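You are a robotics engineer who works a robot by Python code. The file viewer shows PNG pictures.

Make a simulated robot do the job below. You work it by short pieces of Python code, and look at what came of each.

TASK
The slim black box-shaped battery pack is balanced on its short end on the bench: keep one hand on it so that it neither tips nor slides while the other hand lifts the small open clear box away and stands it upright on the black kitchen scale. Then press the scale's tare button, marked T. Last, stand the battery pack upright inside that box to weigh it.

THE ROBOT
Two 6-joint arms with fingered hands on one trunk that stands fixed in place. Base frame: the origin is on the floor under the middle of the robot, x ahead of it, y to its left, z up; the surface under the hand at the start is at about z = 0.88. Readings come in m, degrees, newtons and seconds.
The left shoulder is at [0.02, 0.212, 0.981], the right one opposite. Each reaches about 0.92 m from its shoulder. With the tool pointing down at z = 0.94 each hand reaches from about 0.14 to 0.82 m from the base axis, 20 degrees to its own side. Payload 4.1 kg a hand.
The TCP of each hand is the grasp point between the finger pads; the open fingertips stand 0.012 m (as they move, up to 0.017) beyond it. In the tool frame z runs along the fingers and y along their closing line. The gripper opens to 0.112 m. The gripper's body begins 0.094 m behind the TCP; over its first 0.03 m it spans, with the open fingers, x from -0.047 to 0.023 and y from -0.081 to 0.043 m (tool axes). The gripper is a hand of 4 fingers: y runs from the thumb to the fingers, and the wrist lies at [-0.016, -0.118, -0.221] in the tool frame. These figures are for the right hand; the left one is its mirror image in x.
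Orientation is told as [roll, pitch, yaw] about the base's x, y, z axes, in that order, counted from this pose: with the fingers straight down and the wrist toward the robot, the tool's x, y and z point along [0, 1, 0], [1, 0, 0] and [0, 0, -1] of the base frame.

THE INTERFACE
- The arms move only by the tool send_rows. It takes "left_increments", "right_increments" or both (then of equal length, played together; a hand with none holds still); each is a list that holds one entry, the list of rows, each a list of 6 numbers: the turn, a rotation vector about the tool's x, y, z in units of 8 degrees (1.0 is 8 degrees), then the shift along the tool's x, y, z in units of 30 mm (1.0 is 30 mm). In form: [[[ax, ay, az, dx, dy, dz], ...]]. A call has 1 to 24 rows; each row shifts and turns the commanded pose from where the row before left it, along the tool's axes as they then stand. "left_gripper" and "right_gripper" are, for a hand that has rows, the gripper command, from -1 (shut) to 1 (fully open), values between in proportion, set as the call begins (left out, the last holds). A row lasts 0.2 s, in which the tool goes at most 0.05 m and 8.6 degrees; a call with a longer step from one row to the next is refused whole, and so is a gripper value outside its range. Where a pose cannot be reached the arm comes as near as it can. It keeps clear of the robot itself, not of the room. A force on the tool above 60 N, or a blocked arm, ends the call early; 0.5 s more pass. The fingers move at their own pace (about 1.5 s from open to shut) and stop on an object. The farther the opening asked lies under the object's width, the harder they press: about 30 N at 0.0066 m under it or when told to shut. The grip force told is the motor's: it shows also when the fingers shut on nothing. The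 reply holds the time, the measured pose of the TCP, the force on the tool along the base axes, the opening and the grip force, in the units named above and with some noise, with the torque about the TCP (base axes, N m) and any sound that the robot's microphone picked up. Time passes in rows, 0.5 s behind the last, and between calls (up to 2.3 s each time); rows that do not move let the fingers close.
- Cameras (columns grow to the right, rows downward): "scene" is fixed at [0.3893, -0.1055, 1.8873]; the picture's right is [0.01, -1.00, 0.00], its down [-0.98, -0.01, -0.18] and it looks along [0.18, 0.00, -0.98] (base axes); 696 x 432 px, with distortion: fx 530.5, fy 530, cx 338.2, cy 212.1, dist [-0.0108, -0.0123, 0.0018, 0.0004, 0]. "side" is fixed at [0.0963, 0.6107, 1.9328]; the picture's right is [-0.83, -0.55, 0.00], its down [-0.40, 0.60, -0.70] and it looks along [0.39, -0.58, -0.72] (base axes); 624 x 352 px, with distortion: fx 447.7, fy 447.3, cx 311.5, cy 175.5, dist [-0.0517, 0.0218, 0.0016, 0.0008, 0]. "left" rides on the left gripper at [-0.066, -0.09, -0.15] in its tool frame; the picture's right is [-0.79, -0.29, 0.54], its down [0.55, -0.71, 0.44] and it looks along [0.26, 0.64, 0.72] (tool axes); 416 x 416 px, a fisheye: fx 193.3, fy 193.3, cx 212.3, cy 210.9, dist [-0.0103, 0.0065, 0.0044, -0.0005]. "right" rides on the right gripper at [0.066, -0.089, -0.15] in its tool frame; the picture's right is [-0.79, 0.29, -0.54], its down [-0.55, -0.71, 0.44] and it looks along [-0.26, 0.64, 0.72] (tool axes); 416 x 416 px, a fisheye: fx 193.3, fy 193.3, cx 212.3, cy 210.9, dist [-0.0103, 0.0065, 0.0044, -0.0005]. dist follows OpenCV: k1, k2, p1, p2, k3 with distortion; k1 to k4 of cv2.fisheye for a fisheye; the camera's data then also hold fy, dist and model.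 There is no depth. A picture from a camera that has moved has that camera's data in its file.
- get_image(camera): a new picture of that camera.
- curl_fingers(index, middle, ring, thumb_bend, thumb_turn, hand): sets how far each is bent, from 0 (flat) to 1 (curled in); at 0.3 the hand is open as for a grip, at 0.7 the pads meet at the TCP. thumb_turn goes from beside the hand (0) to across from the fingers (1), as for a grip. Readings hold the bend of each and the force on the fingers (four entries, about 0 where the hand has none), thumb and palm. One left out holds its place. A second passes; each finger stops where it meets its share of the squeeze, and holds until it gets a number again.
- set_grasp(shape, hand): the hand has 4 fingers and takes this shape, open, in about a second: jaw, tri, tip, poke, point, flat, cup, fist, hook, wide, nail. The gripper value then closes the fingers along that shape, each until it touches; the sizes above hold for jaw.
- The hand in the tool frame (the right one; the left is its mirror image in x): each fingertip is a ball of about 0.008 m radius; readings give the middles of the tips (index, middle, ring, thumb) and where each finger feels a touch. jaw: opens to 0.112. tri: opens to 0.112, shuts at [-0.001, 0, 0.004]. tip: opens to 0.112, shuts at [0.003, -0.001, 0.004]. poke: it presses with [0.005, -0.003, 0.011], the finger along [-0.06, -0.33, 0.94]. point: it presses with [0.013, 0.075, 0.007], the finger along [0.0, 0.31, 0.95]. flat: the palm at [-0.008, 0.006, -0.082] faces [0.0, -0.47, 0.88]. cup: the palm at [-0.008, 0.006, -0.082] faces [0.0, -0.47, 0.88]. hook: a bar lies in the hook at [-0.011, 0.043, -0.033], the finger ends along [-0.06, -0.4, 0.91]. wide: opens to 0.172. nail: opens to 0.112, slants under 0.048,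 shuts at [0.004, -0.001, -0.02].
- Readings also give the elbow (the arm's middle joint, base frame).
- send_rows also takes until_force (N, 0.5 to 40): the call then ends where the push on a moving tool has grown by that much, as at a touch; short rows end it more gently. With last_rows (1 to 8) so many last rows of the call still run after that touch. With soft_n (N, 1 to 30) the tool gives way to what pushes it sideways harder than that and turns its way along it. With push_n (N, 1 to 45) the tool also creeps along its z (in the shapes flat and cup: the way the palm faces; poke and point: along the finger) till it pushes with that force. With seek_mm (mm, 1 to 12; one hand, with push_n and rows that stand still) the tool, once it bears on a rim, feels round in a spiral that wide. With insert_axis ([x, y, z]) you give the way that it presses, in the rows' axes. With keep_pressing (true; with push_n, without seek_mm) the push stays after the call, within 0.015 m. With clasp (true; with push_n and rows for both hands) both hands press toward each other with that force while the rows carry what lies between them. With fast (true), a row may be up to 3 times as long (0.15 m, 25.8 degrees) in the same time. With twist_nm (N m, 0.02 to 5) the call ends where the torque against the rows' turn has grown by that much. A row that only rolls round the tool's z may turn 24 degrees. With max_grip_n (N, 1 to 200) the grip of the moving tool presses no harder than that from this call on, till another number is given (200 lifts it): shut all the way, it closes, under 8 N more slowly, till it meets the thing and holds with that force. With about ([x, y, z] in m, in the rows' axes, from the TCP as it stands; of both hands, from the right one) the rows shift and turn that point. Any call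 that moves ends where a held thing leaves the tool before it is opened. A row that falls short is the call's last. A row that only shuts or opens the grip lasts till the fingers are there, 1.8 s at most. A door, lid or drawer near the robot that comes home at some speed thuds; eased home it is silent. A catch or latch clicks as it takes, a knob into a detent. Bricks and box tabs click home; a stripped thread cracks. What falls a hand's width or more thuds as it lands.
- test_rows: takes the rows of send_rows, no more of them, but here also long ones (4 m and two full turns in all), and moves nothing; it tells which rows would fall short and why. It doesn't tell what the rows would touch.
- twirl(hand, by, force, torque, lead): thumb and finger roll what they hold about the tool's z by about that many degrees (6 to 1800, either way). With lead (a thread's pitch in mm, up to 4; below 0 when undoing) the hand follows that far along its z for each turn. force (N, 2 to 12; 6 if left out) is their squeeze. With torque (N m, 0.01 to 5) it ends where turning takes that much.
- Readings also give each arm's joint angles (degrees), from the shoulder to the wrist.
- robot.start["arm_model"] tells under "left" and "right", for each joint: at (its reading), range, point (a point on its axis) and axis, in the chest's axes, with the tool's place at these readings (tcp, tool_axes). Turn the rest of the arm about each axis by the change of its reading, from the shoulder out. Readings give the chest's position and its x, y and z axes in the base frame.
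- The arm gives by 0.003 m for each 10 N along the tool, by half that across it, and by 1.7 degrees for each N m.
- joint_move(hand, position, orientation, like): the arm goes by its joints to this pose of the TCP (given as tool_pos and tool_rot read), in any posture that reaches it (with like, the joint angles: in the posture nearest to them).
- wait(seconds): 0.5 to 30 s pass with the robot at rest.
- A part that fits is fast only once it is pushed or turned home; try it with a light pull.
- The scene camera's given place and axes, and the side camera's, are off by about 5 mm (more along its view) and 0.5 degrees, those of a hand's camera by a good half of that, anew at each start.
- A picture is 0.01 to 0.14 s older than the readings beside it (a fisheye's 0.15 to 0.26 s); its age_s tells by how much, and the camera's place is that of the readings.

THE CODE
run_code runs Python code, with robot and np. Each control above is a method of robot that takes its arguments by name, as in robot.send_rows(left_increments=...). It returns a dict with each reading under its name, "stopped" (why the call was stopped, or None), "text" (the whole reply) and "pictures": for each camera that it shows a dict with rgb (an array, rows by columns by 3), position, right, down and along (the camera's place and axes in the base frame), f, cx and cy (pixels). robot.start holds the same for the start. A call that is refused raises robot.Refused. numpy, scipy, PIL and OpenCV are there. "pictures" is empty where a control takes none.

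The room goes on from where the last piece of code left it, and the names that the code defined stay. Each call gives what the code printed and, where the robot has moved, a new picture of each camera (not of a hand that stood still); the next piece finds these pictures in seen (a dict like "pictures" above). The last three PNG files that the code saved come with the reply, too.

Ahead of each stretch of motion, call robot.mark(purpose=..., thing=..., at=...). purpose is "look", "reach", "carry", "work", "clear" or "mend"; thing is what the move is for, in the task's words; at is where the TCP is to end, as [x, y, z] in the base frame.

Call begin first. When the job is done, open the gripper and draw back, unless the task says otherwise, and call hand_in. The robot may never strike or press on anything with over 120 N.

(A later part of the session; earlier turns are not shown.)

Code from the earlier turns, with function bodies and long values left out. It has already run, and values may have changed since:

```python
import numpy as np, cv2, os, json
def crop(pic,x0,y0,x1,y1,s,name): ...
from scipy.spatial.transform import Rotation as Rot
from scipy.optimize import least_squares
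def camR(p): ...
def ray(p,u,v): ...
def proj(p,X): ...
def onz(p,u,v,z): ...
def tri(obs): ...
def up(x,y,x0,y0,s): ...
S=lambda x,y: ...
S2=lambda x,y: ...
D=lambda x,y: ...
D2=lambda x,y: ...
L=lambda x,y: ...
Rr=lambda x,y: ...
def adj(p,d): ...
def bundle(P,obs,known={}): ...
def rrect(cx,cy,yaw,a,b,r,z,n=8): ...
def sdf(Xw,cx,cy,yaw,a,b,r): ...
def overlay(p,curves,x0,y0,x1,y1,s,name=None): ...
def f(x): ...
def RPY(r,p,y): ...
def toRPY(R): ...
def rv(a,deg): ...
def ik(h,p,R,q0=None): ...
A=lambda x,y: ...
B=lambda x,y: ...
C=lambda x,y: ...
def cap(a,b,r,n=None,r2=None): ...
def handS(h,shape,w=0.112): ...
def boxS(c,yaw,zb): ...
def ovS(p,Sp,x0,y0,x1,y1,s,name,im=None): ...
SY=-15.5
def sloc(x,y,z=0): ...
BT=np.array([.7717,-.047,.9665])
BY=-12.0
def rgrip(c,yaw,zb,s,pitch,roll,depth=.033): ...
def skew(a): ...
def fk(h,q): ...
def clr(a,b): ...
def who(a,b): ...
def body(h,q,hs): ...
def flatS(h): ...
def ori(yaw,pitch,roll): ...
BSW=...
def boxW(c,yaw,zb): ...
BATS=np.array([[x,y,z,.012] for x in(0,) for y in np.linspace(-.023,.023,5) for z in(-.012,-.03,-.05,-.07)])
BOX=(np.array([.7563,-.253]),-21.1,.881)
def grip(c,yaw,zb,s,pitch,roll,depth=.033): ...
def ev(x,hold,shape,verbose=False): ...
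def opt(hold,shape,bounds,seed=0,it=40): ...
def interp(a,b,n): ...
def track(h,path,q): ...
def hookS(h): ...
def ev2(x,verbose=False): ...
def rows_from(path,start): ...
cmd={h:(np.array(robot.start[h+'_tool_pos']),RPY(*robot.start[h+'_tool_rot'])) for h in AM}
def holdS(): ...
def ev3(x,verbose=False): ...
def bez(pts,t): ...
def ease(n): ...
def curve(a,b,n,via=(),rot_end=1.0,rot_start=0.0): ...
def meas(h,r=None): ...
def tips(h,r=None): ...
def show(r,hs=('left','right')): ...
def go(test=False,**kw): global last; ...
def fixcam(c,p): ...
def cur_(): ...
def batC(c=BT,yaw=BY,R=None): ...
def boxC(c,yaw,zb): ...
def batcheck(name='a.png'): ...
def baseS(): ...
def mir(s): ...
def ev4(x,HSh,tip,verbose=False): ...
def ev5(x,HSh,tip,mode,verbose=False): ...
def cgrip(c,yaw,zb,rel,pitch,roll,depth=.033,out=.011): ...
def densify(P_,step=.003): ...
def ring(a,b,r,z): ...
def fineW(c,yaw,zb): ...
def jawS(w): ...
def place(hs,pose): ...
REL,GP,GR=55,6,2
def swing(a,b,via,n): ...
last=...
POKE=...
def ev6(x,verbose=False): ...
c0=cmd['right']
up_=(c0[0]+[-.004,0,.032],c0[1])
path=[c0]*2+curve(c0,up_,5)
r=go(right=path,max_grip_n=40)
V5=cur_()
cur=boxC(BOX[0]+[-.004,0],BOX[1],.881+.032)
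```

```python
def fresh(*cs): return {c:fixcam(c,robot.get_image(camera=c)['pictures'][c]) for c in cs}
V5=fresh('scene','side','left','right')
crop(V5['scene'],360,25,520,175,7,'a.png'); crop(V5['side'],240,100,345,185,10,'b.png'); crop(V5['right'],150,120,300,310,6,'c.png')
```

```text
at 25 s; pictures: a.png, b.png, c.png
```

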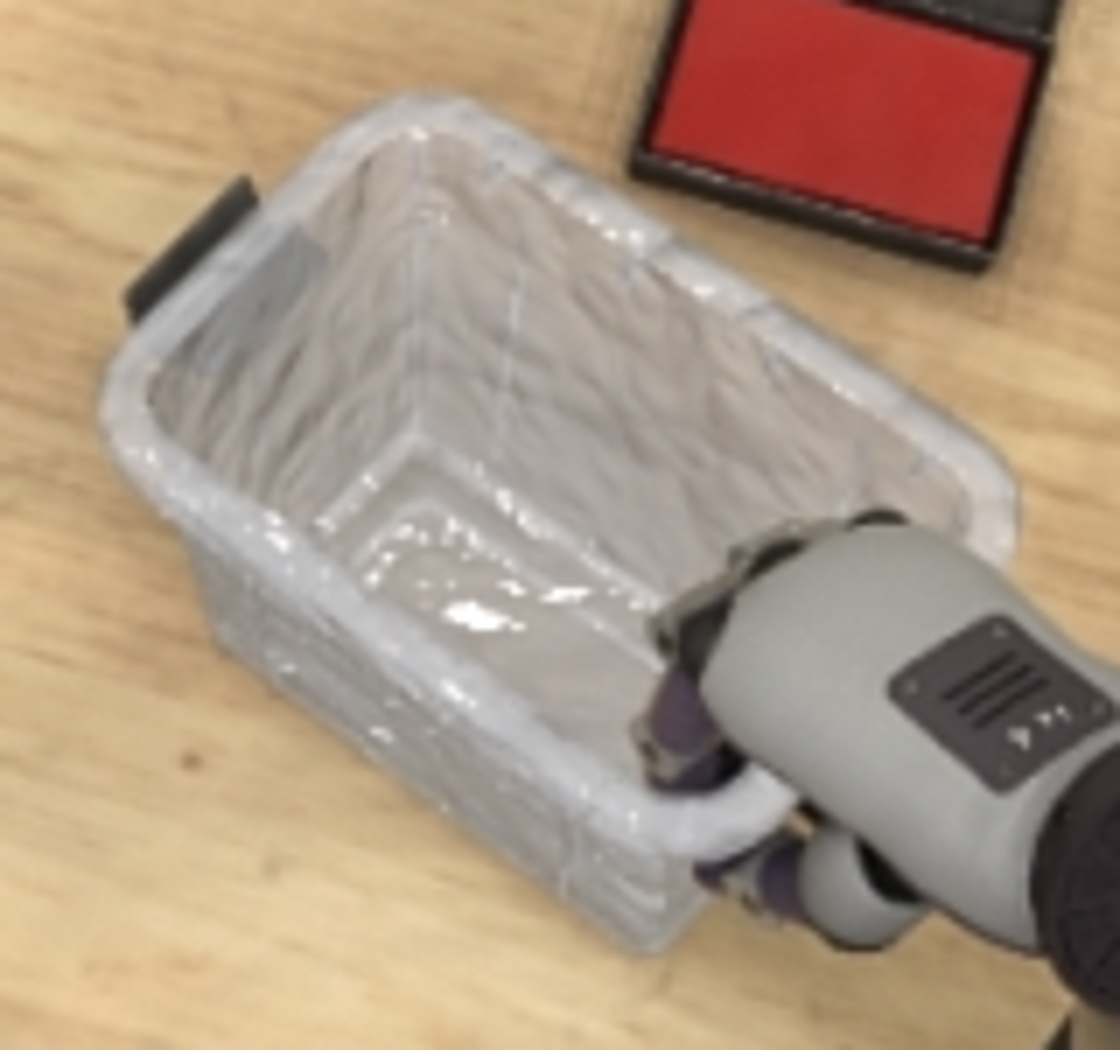

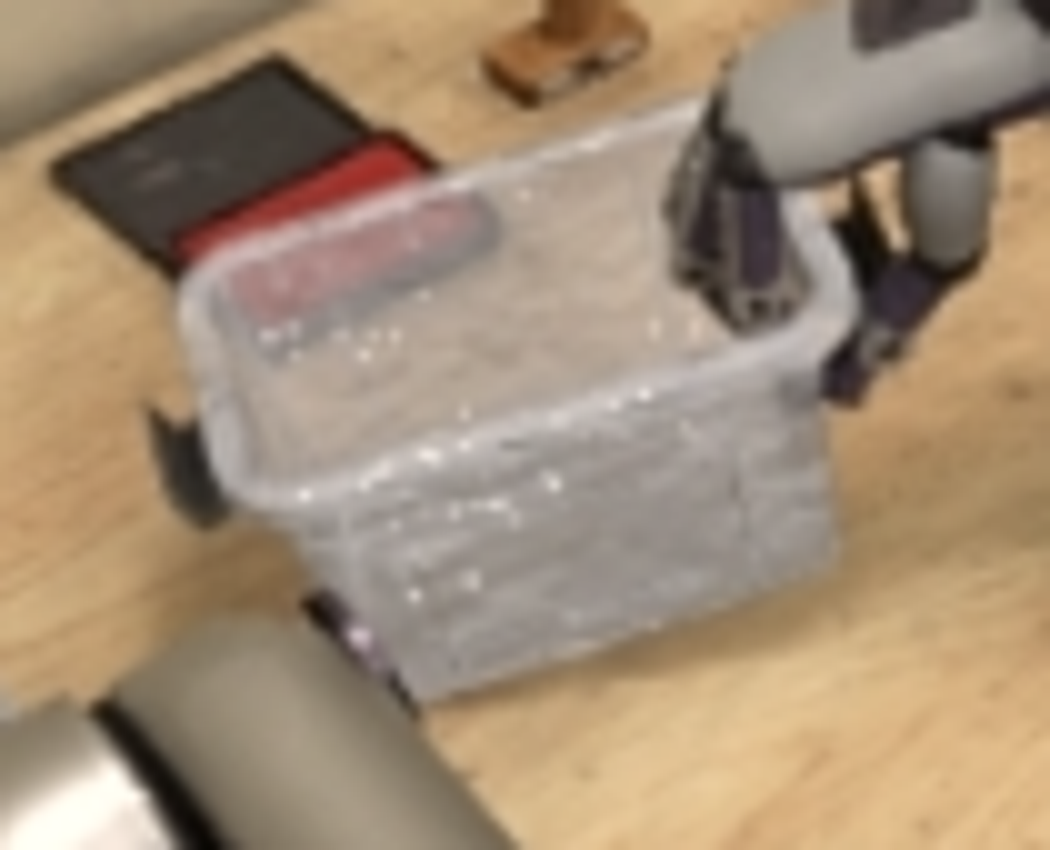

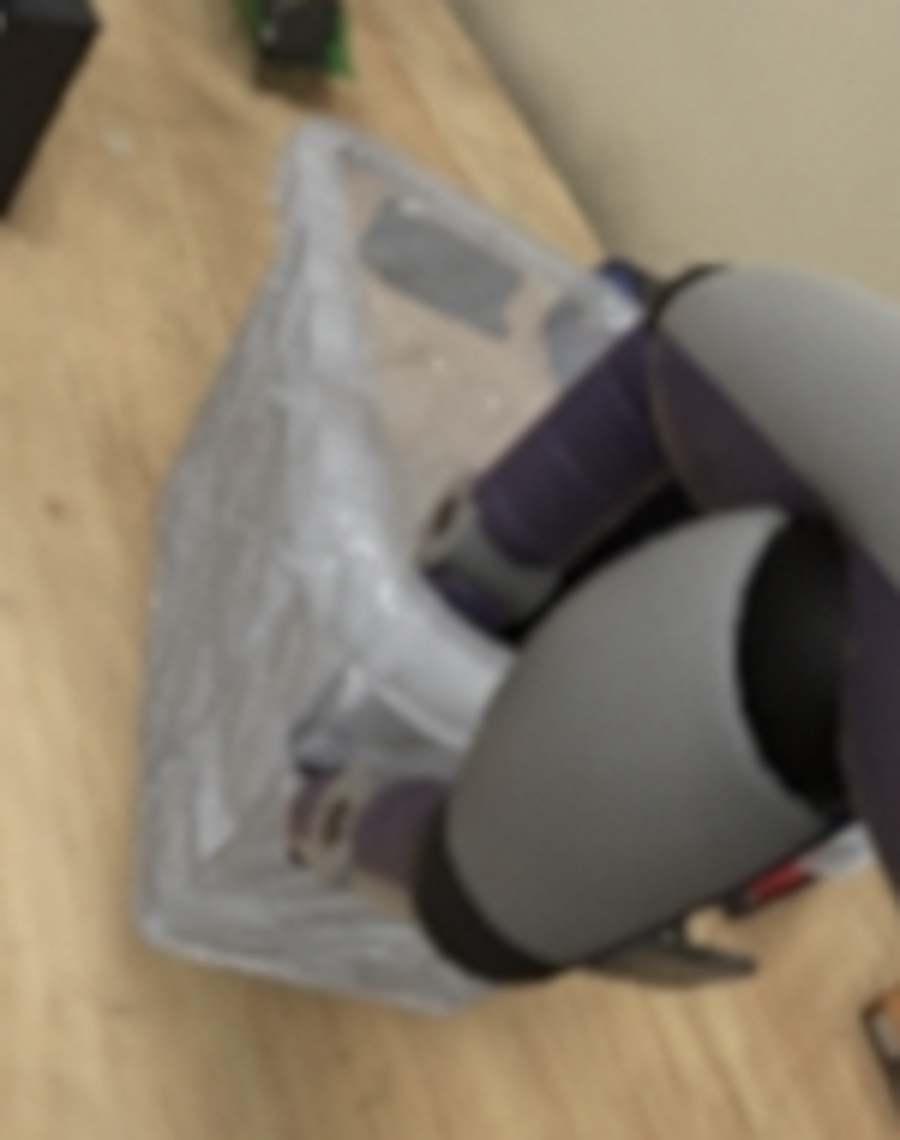

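```python
RIMC=ring(.063,.0985,.02,.117); BASE=ring(.046,.080,.010,0.0)
def fitbox(V,rimp,basep,T0):
    def f(x):
        R=Rot.from_rotvec(x[3:]).as_matrix()@T0[1]; t=T0[0]+x[:3]; r=[]
        for mdl,pp in((RIMC,rimp),(BASE,basep)):
            W=mdl@R.T+t
            for c,u,v in pp:
                uv=proj(V[c],W); a=uv[:-1]; d=uv[1:]-a; s_=np.clip(((np.array([u,v])-a)*d).sum(1)/np.maximum((d*d).sum(1),1e-12),0,1)
                e=a+d*s_[:,None]-[u,v]; n=np.linalg.norm(e,axis=1); i=n.argmin(); sg=np.sign(d[i,0]*e[i,1]-d[i,1]*e[i,0])
                r.append(n[i]*sg*(1 if c in('scene','side') else .6))
        return np.array(r)
    s=least_squares(f,np.zeros(6),x_scale=[.01]*3+[.1]*3,loss='soft_l1')
    R=Rot.from_rotvec(s.x[3:]).as_matrix()@T0[1]; t=T0[0]+s.x[:3]
    print('box',t.round(4),Rot.from_matrix(R).as_euler('xyz',degrees=True).round(1),'rms',np.sqrt((s.fun**2).mean()).round(2),'low',(BASE@R.T+t)[:,2].min().round(4),'high',(RIMC@R.T+t)[:,2].max().round(4)); return t,R
def U(c,x0,y0,s,pts): return [(c,)+up(x,y,x0,y0,s) for x,y in pts]
rimp=U('scene',360,25,7,[(430,113),(330,170),(230,265),(125,385),(135,445),(300,570),(480,705),(620,810),(700,828),(770,795),(540,175),(700,285),(850,385),(975,470),(995,520)])+U('side',240,100,10,[(195,285),(215,400),(250,490),(310,495),(450,455),(650,385),(780,340),(835,295),(810,225),(300,232),(500,170),(680,112)])+U('left',250,100,6,[(295,270),(310,380),(350,440),(450,440),(700,395),(950,352),(400,225),(600,180),(850,150)])+U('right',150,120,6,[(320,135),(470,205),(620,310),(345,400),(395,590)])
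basep=U('scene',360,25,7,[(225,650),(430,795),(650,955)])+U('side',240,100,10,[(430,700),(640,637),(835,560)])+U('left',250,100,6,[(470,802),(700,768),(955,722)])+U('right',150,120,6,[(160,520),(145,720),(140,925),(300,985),(440,1015)])
TB=fitbox(V5,rimp,basep,(np.array([.765,-.27,.905]),rv([0,0,1],-35)))
def boxT(T): return [c@T[1].T+T[0] for c in boxC([0,0],0,0)]
overlay(V5['scene'],boxT(TB),360,25,520,175,6,'a.png'); overlay(V5['side'],boxT(TB),240,100,345,185,9,'b.png'); overlay(V5['left'],boxT(TB),250,100,416,290,5,'c.png')
pm,Rm=meas('right'); INH=(Rm.T@(TB[0]-pm),Rm.T@TB[1]); print('tcp in box',TB[1].T@(pm-TB[0]),toRPY(TB[1].T@Rm))
```

```text
box [ 0.7545 -0.2885  0.9028] [-11.6   1.2 -42.4] rms 0.52 low 0.886 high 1.0381
tcp in box [-0.03945166 -0.08621895  0.07693653] [  3.59650949 -17.61051642  75.62787942]
at 25 s; pictures: a.png, b.png, c.png
```

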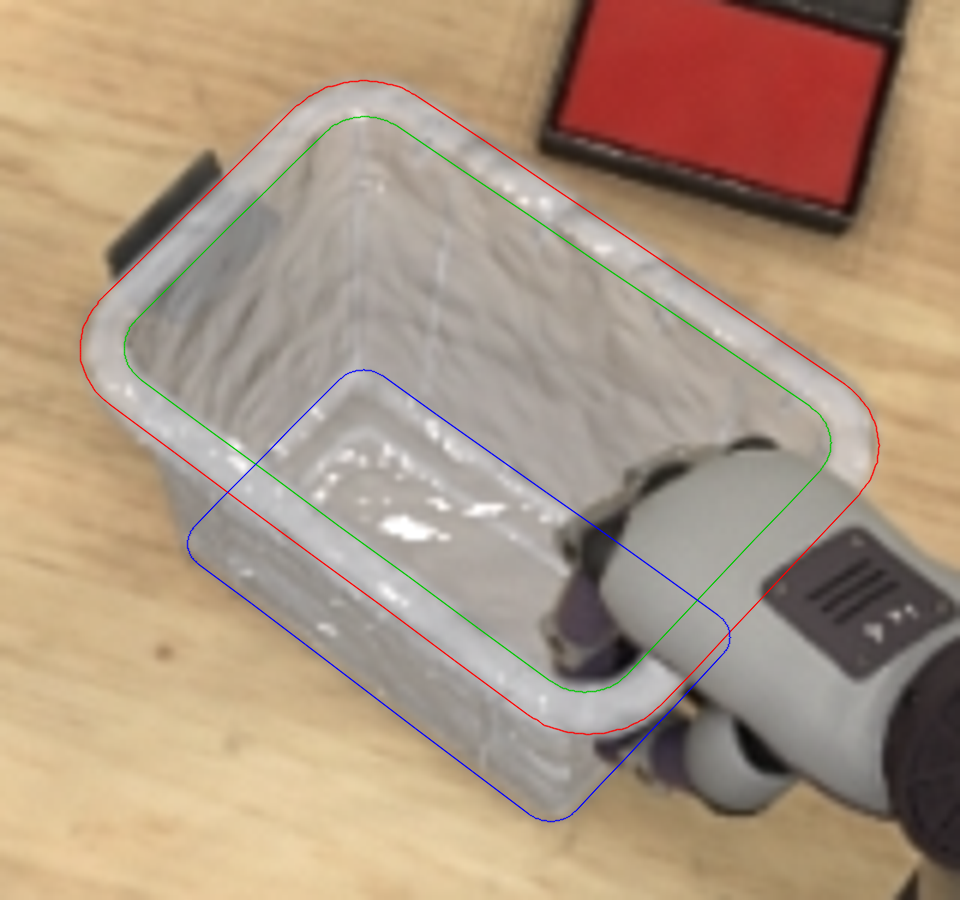

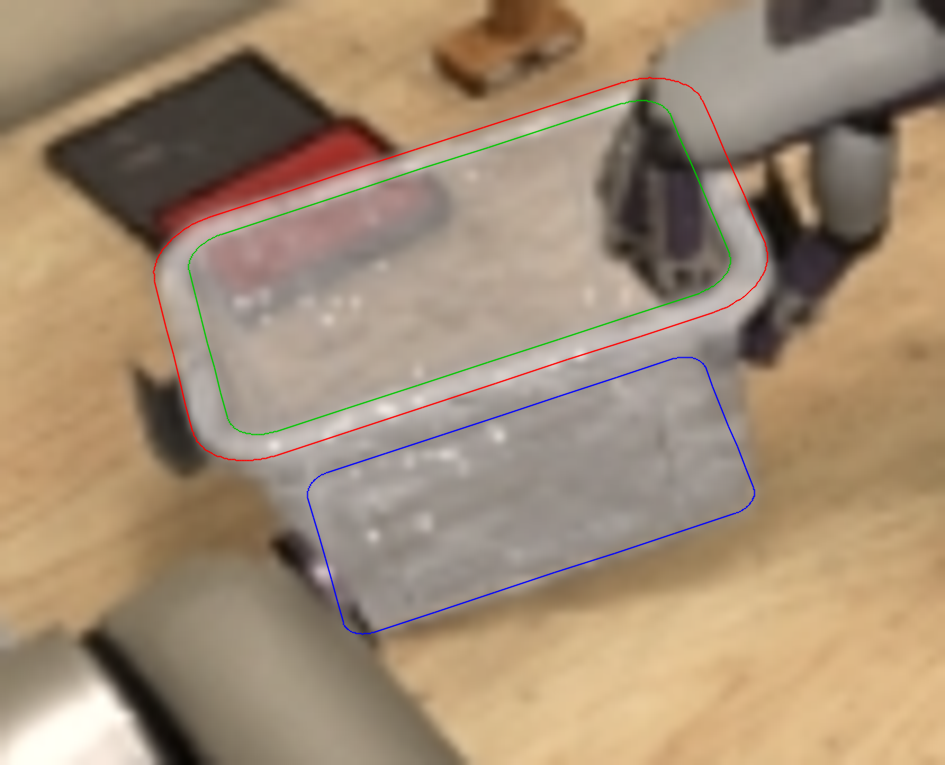

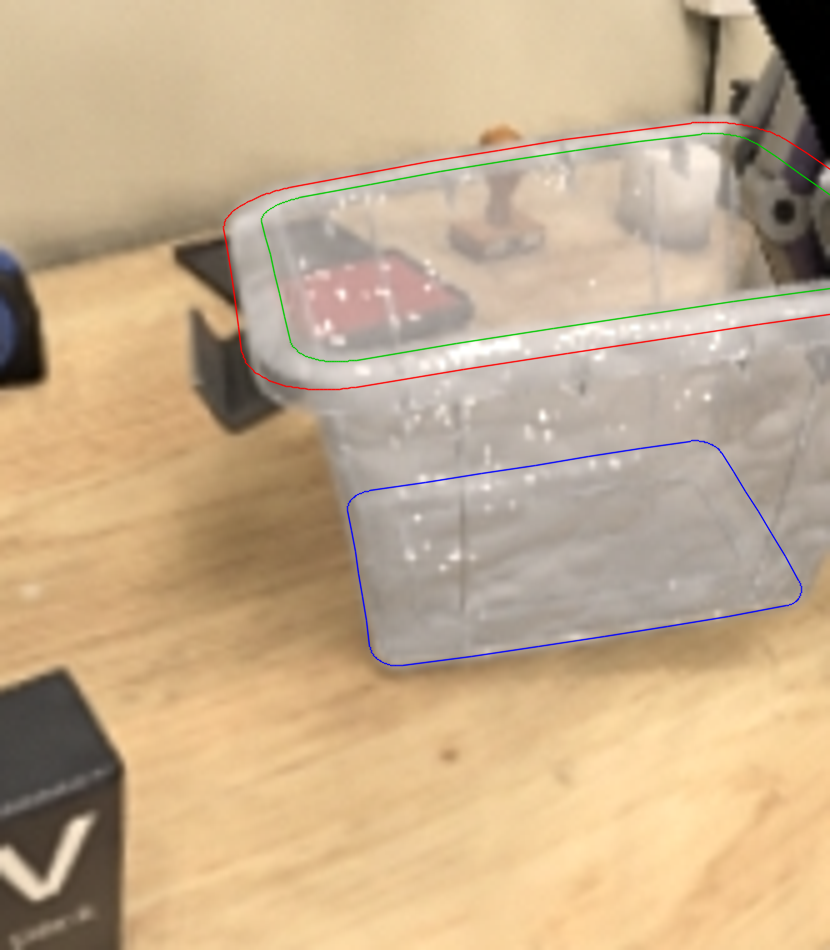

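```python
offR=meas('right')[0]-cmd['right'][0]; print(offR)
def hand_for(T,INH_=None):
    t,R=T; i=INH_ or INH; Rh=R@i[1].T; return t-Rh@i[0],Rh
def box_for(pose,INH_=None):
    i=INH_ or INH; return pose[0]+pose[1]@i[0],pose[1]@i[1]
def boxTS(T): return np.c_[BSW[:,:3]@T[1].T+T[0],BSW[:,3]]
ql=last['left_joint angles']; LB=body('left',ql,POKE); JS=jawS(.005)
def audit(path,q=None):
    qs,es=track('right',path,last['right_joint angles'] if q is None else q); o=[]
    for pose,q_ in zip(path,qs):
        T=box_for(pose); b=boxTS(T); o.append([clr(b,BATS),clr(b,LB),clr(body('right',q_,JS),LB),(BASE@T[1].T+T[0])[:,2].min(),*q_[3:]])
    print(np.round(o,3),es.max())
for by in(-15,-20,-26):
    T2=(sloc(.006,0,.904),rv([0,0,1],by)); T1=(sloc(0.0,-.235,.912),rv([0,0,1],-26))
    Tp=curve(TB,T1,8,via=[sloc(.05,-.34,.925)],rot_end=.7)+curve(T1,T2,8,via=[sloc(-.012,-.08,.912)])
    print(by); audit([hand_for(T) for T in Tp])
```

```text
[ 0.00108096 -0.00003569 -0.0017    ]
-15
[[  0.086   0.114   0.26    0.89   52.215  14.416  56.193 -51.029]
 [  0.074   0.103   0.255   0.897  63.225  19.351  52.675 -57.48 ]
 [  0.072   0.096   0.251   0.904  73.601  25.877  50.618 -66.09 ]
 [  0.08    0.089   0.247   0.911  82.018  32.776  50.103 -75.387]
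 [  0.097   0.08    0.239   0.916  88.142  38.974  50.402 -83.942]
 [  0.105   0.067   0.221   0.915  94.33   40.904  46.326 -85.299]
 [  0.105   0.06    0.206   0.913  98.207  41.879  42.519 -85.052]
 [  0.105   0.059   0.198   0.912  99.91   42.413  40.439 -84.79 ]
 [  0.102   0.048   0.182   0.912  99.748  42.282  39.057 -83.673]
 [  0.1     0.028   0.154   0.912  98.921  41.914  36.895 -81.598]
 [  0.101   0.022   0.12    0.911  96.837  41.162  34.864 -78.865]
 [  0.107   0.026   0.083   0.91   93.326  39.984  33.755 -75.922]
 [  0.108   0.028   0.053   0.908  88.823  38.565  33.828 -73.244]
 [  0.104   0.027   0.034   0.907  84.192  37.228  34.769 -71.173]
 [  0.1     0.023   0.026   0.905  80.407  36.237  35.945 -69.827]
 [  0.097   0.02    0.024   0.904  78.269  35.718  36.727 -69.174]] 1.3970817535305693e-05
-20
[[  0.086   0.114   0.26    0.89   52.215  14.416  56.193 -51.029]
 [  0.074   0.103   0.255   0.897  63.225  19.351  52.675 -57.48 ]
 [  0.072   0.096   0.251   0.904  73.601  25.877  50.618 -66.09 ]
 [  0.08    0.089   0.247   0.911  82.018  32.776  50.103 -75.387]
 [  0.097   0.08    0.239   0.916  88.142  38.974  50.402 -83.942]
 [  0.105   0.067   0.221   0.915  94.33   40.904  46.326 -85.299]
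 [  0.105   0.06    0.206   0.913  98.207  41.879  42.519 -85.052]
 [  0.105   0.059   0.198   0.912  99.91   42.413  40.439 -84.79 ]
 [  0.101   0.048   0.182   0.912 100.036  42.346  38.642 -83.527]
 [  0.1     0.028   0.154   0.912  99.742  42.068  35.681 -81.13 ]
 [  0.099   0.02    0.12    0.911  98.378  41.351  32.534 -77.864]
 [  0.105   0.025   0.085   0.91   95.72   40.074  30.117 -74.184]
 [  0.108   0.027   0.056   0.908  92.15   38.419  28.852 -70.673]
 [  0.107   0.029   0.038   0.907  88.437  36.803  28.593 -67.854]
 [  0.105   0.028   0.031   0.905  85.412  35.595  28.859 -65.988]
 [  0.103   0.027   0.03    0.904  83.715  34.964  29.146 -65.079]] 1.529639292072167e-05
-26
[[  0.086   0.114   0.26    0.89   52.215  14.416  56.193 -51.029]
 [  0.074   0.103   0.255   0.897  63.225  19.351  52.675 -57.48 ]
 [  0.072   0.096   0.251   0.904  73.601  25.877  50.618 -66.09 ]
 [  0.08    0.089   0.247   0.911  82.018  32.776  50.103 -75.387]
 [  0.097   0.08    0.239   0.916  88.142  38.974  50.402 -83.942]
 [  0.105   0.067   0.221   0.915  94.33   40.904  46.326 -85.299]
 [  0.105   0.06    0.206   0.913  98.207  41.879  42.519 -85.052]
 [  0.105   0.059   0.198   0.912  99.91   42.413  40.439 -84.79 ]
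 [  0.101   0.048   0.182   0.912 100.38   42.423  38.143 -83.348]
 [  0.099   0.028   0.154   0.912 100.711  42.237  34.217 -80.54 ]
 [  0.097   0.018   0.12    0.911 100.171  41.492  29.715 -76.526]
 [  0.103   0.024   0.086   0.91   98.463  39.877  25.706 -71.666]
 [  0.108   0.026   0.059   0.908  95.906  37.494  22.812 -66.593]
 [  0.109   0.029   0.044   0.907  93.175  34.941  21.102 -62.141]
 [  0.11    0.03    0.038   0.905  90.943  32.918  20.286 -58.98 ]
 [  0.109   0.031   0.036   0.904  89.693  31.833  19.994 -57.375]] 1.8580275205551922e-05
at 25 s; pictures: none, as the robot has not moved
```

```python
T1=(sloc(-.012,-.225,.912),rv([0,0,1],-22))
Tp=curve(TB,T1,10,via=[TB[0]+[-.03,0,.03],sloc(.0,-.33,.915)],rot_end=.8)
path=[hand_for(T) for T in Tp]; audit(path)
path=[(p-offR,R) for p,R in path]
go(test=True,right=path)
r=go(right=path); print(r['right_fingertips'])
V6=fresh('scene','side','left','right')
Tn=box_for(meas('right')); cur=boxT(Tn)+[batC()]
overlay(V6['scene'],cur,250,80,470,260,5,'a.png'); overlay(V6['side'],cur,230,130,390,270,7,'b.png'); overlay(V6['left'],cur,190,150,416,416,4,'c.png');
```

```text
[[  0.092   0.119   0.263   0.891  44.508  13.31   60.117 -49.465]
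 [  0.092   0.118   0.266   0.897  47.544  16.092  60.204 -53.046]
 [  0.083   0.11    0.265   0.904  54.429  20.083  59.035 -58.469]
 [  0.078   0.102   0.26    0.91   64.166  24.998  57.094 -65.486]
 [  0.083   0.096   0.255   0.913  74.57   30.283  55.207 -73.292]
 [  0.096   0.089   0.248   0.915  83.658  35.264  53.739 -80.738]
 [  0.114   0.082   0.236   0.915  90.138  39.44   52.641 -86.806]
 [  0.117   0.078   0.22    0.914  95.271  41.197  48.949 -87.981]
 [  0.117   0.07    0.204   0.912  97.896  41.864  45.559 -87.224]
 [  0.116   0.062   0.193   0.912  98.687  42.094  43.749 -86.472]] 1.356090972556153e-05
every row is in reach
right fingertips at the last pose, as now bent (base frame): [[0.493, -0.175, 0.987], [0.509, -0.182, 0.987], [0.528, -0.189, 0.993], [0.49, -0.189, 0.985]]
t 27.2 stopped: None
  left [0.7743, -0.0297, 0.9793] [-23.2, -11.8, -9.9] F [-0.5, -0.4, 2.7] None M [-0.02, 0.0, -0.04] w 0.0 0.0 ff [3.4, 0.1, 0.0, 0.1, 0.1, 0.1] bend [0.72, 0.91, 0.94, 1.0, 1.0] q [-20.4, 64.9, 0.0, 34.6, -4.0, 35.8, 10.2]
  right [0.4944, -0.1824, 0.9873] [3.7, -17.4, 53.3] F [0.0, 0.7, -1.5] None M [-0.12, 0.11, 0.0] w 0.0016 30.0 ff [19.2, 7.0, 1.7, 0.0, 26.8, 0.0] bend [0.71, 0.7, 0.68, 0.67, 1.0] q [2.3, 17.2, 0.0, 98.9, 42.0, 43.5, -86.2]
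   ["right joints allow a turn about the tool's z of: [30.0, -130.0]", 'left_touch: [[-0.0014, 0.003, 0.0125], -, -, -]', 'right_touch: [[0.0077, 0.0004, 0.0023], [-0.012, 0.0021, 0.0017], [-0.0311, 0.0068, -0.0031], [0.0021, -0.004, 0.004]]']
[[0.006, 0.0037, 0.0035], [-0.0105, 0.0062, 0.0042], [-0.0295, 0.0127, -0.0005], [0.0011, -0.0087, 0.0017]]
at 27 s; pictures: scene, right, side, a.png, b.png, c.png
```

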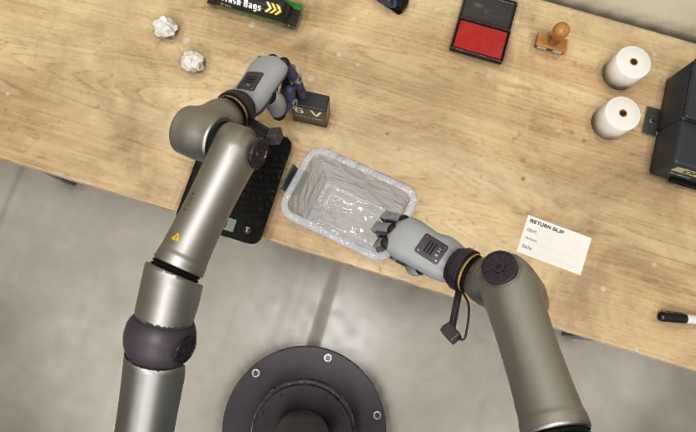

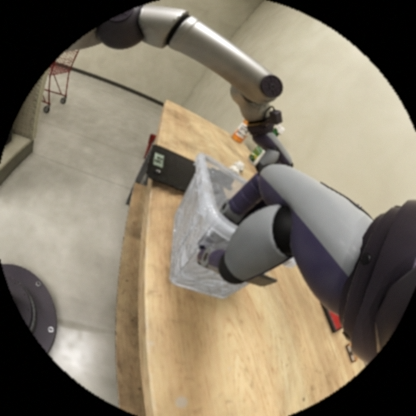

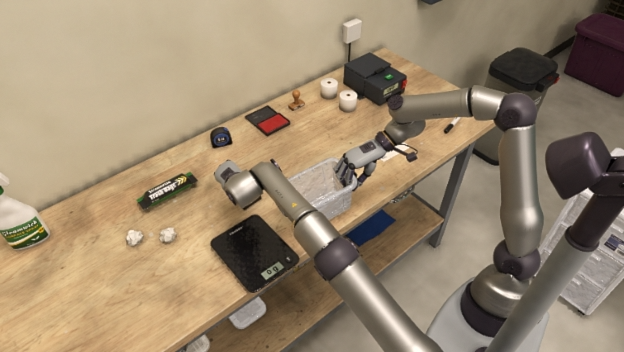

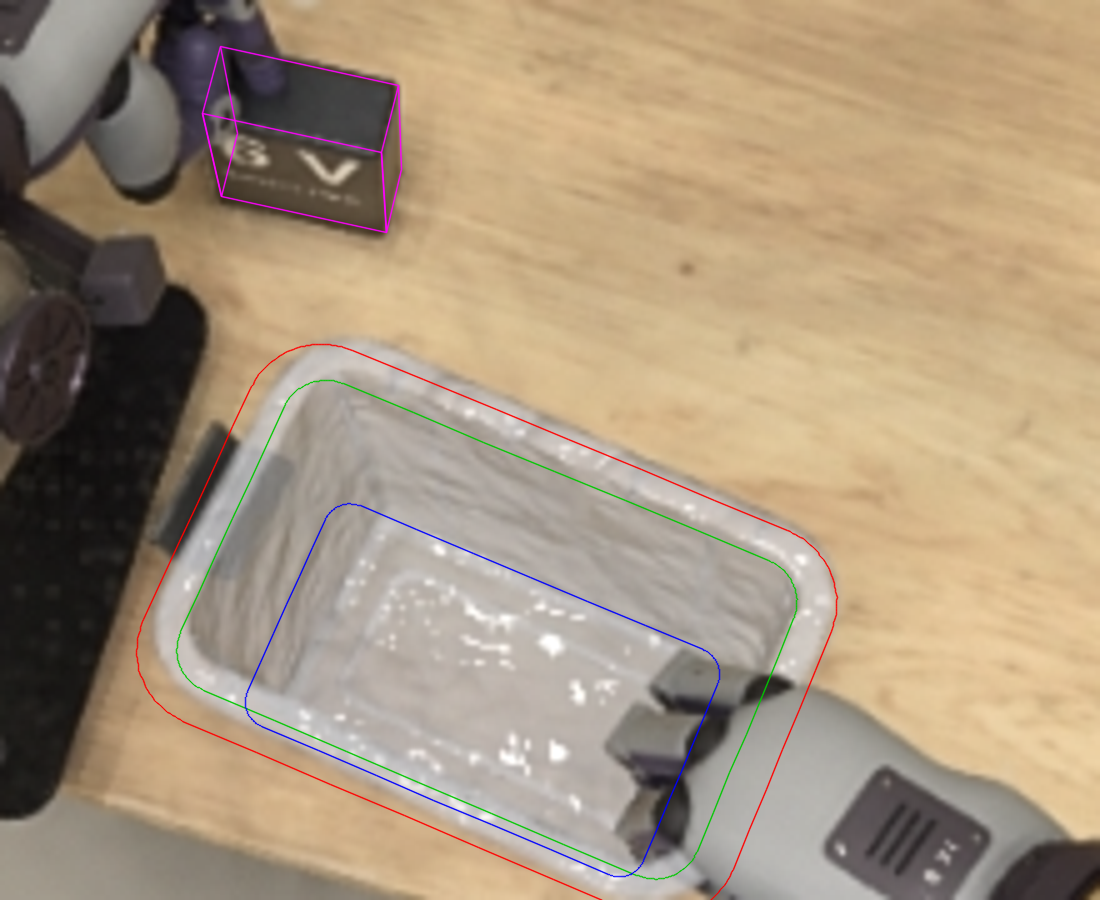

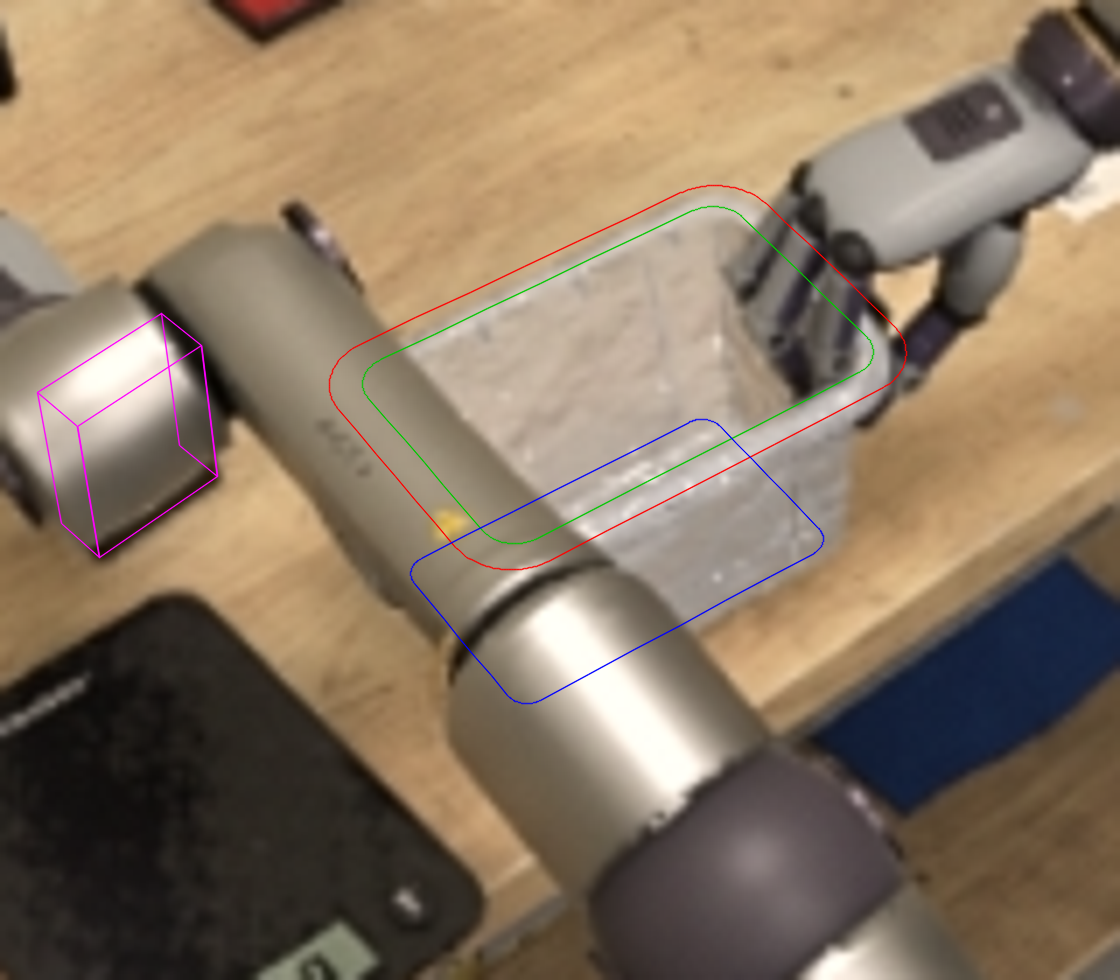

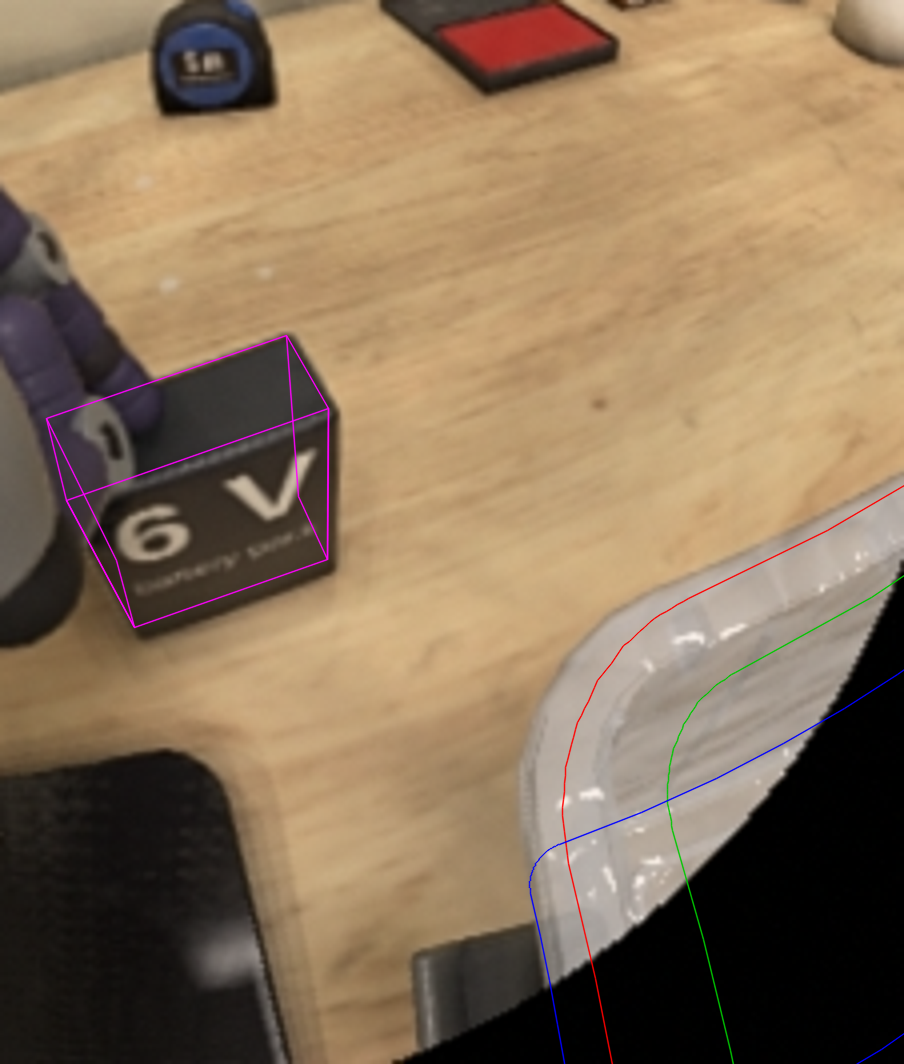

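```python
crop(V6['scene'],270,135,430,275,7,'a.png'); crop(V6['side'],280,145,370,230,10,'b.png'); crop(V6['right'],150,135,300,315,6,'c.png')
```

```text
at 27 s; pictures: a.png, b.png, c.png
```

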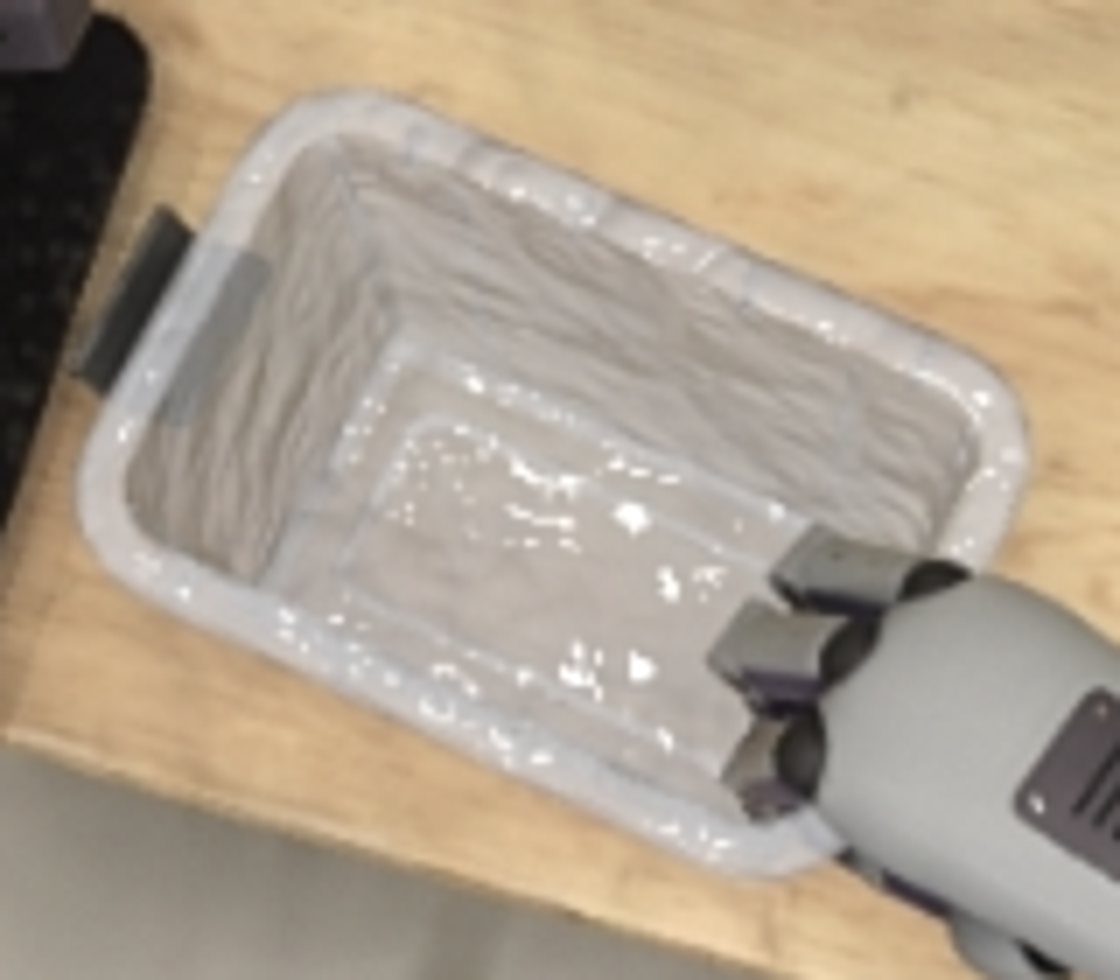

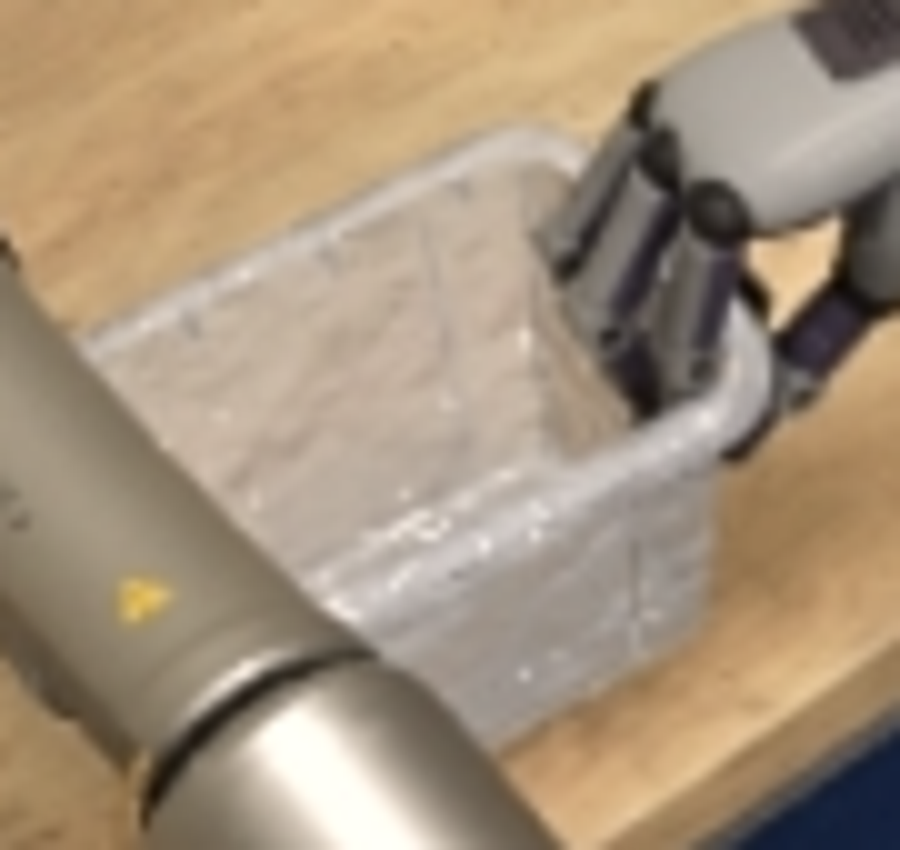

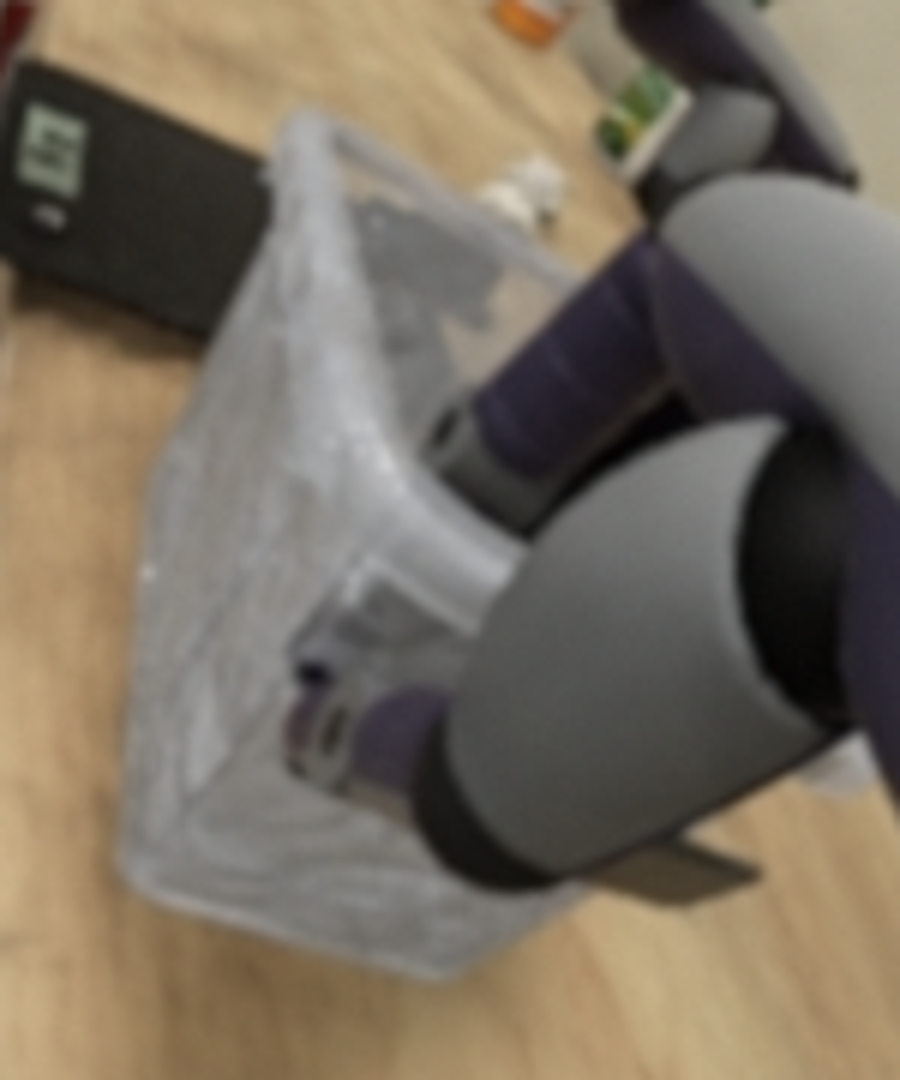

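```python
rimp=U('scene',270,135,7,[(350,110),(270,160),(195,290),(105,470),(115,545),(250,620),(450,720),(650,815),(750,855),(810,835),(500,165),(700,258),(900,350),(995,420),(1000,480),(965,550)])+U('side',280,145,10,[(100,345),(300,245),(510,142),(570,158),(745,360),(700,415),(550,490),(350,600)])+U('right',150,135,6,[(315,125),(440,200),(560,280),(345,380),(400,500)])+U('left',190,150,4,[(565,800),(590,710),(660,640),(800,570)])
basep=U('side',280,145,10,[(500,750),(600,692),(695,635)])+U('right',150,135,6,[(150,510),(132,700),(120,865),(280,935),(440,980)])
TB=fitbox(V6,rimp,basep,Tn)
pm,Rm=meas('right'); INH=(Rm.T@(TB[0]-pm),Rm.T@TB[1]); print('tcp in box',TB[1].T@(pm-TB[0]),toRPY(TB[1].T@Rm))
overlay(V6['scene'],boxT(TB),270,135,430,275,6,'a.png'); overlay(V6['right'],boxT(TB),150,135,300,315,5,'b.png')
offR=pm-cmd['right'][0]; print(offR,np.degrees(Rot.from_matrix(Rm@cmd['right'][1].T).as_rotvec()).round(2))
T2=(sloc(.007,0,.906),rv([0,0,1],-18))
Tp=curve(TB,T2,11,via=[sloc(-.022,-.19,.922),sloc(-.02,-.06,.912)],rot_end=.2)
path=[hand_for(T) for T in Tp]; audit(path)
print([ (rv([0,0,1],SY).T@(T[0]-sloc(0,0))).round(3)[:2].tolist() for T in Tp])
go(test=True,right=[(p-offR,R) for p,R in path])
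```

```text
box [ 0.5617 -0.1293  0.8968] [ -6.3   1.5 -25.5] rms 1.09 low 0.8871 high 1.0251
tcp in box [-0.04025773 -0.08627861  0.08044334] [  3.39965918 -23.87906987  78.82197708]
[ 0.00005029 -0.00026374 -0.00333653] [-0.11  0.2  -0.3 ]
[[  0.1     0.059   0.192   0.892  98.372  43.771  44.981 -88.821]
 [  0.109   0.055   0.188   0.899  97.042  46.616  47.752 -92.941]
 [  0.119   0.051   0.178   0.908  95.062  50.128  51.266 -98.039]
 [  0.12    0.044   0.156   0.911  95.047  50.615  48.488 -96.373]
 [  0.119   0.036   0.129   0.913  94.41   51.06   45.102 -94.28 ]
 [  0.119   0.028   0.098   0.913  92.838  51.327  41.808 -91.987]
 [  0.116   0.028   0.07    0.912  90.402  51.204  39.12  -89.567]
 [  0.112   0.029   0.048   0.91   87.507  50.649  37.293 -87.176]
 [  0.107   0.029   0.035   0.908  84.708  49.848  36.282 -85.068]
 [  0.103   0.026   0.028   0.907  82.497  49.088  35.851 -83.495]
 [  0.1     0.023   0.025   0.906  81.194  48.601  35.725 -82.6  ]] 6.360583966484703e-06
[[-0.012, -0.232], [-0.014, -0.22], [-0.016, -0.201], [-0.017, -0.174], [-0.017, -0.141], [-0.015, -0.106], [-0.011, -0.071], [-0.006, -0.043], [-0.001, -0.021], [0.004, -0.007], [0.007, -0.0]]
every row is in reach
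right fingertips at the last pose, as now bent (base frame): [[0.576, 0.032, 0.987], [0.593, 0.026, 0.988], [0.611, 0.02, 0.994], [0.575, 0.018, 0.984]]
at 27 s; pictures: scene, side, a.png, b.png
```

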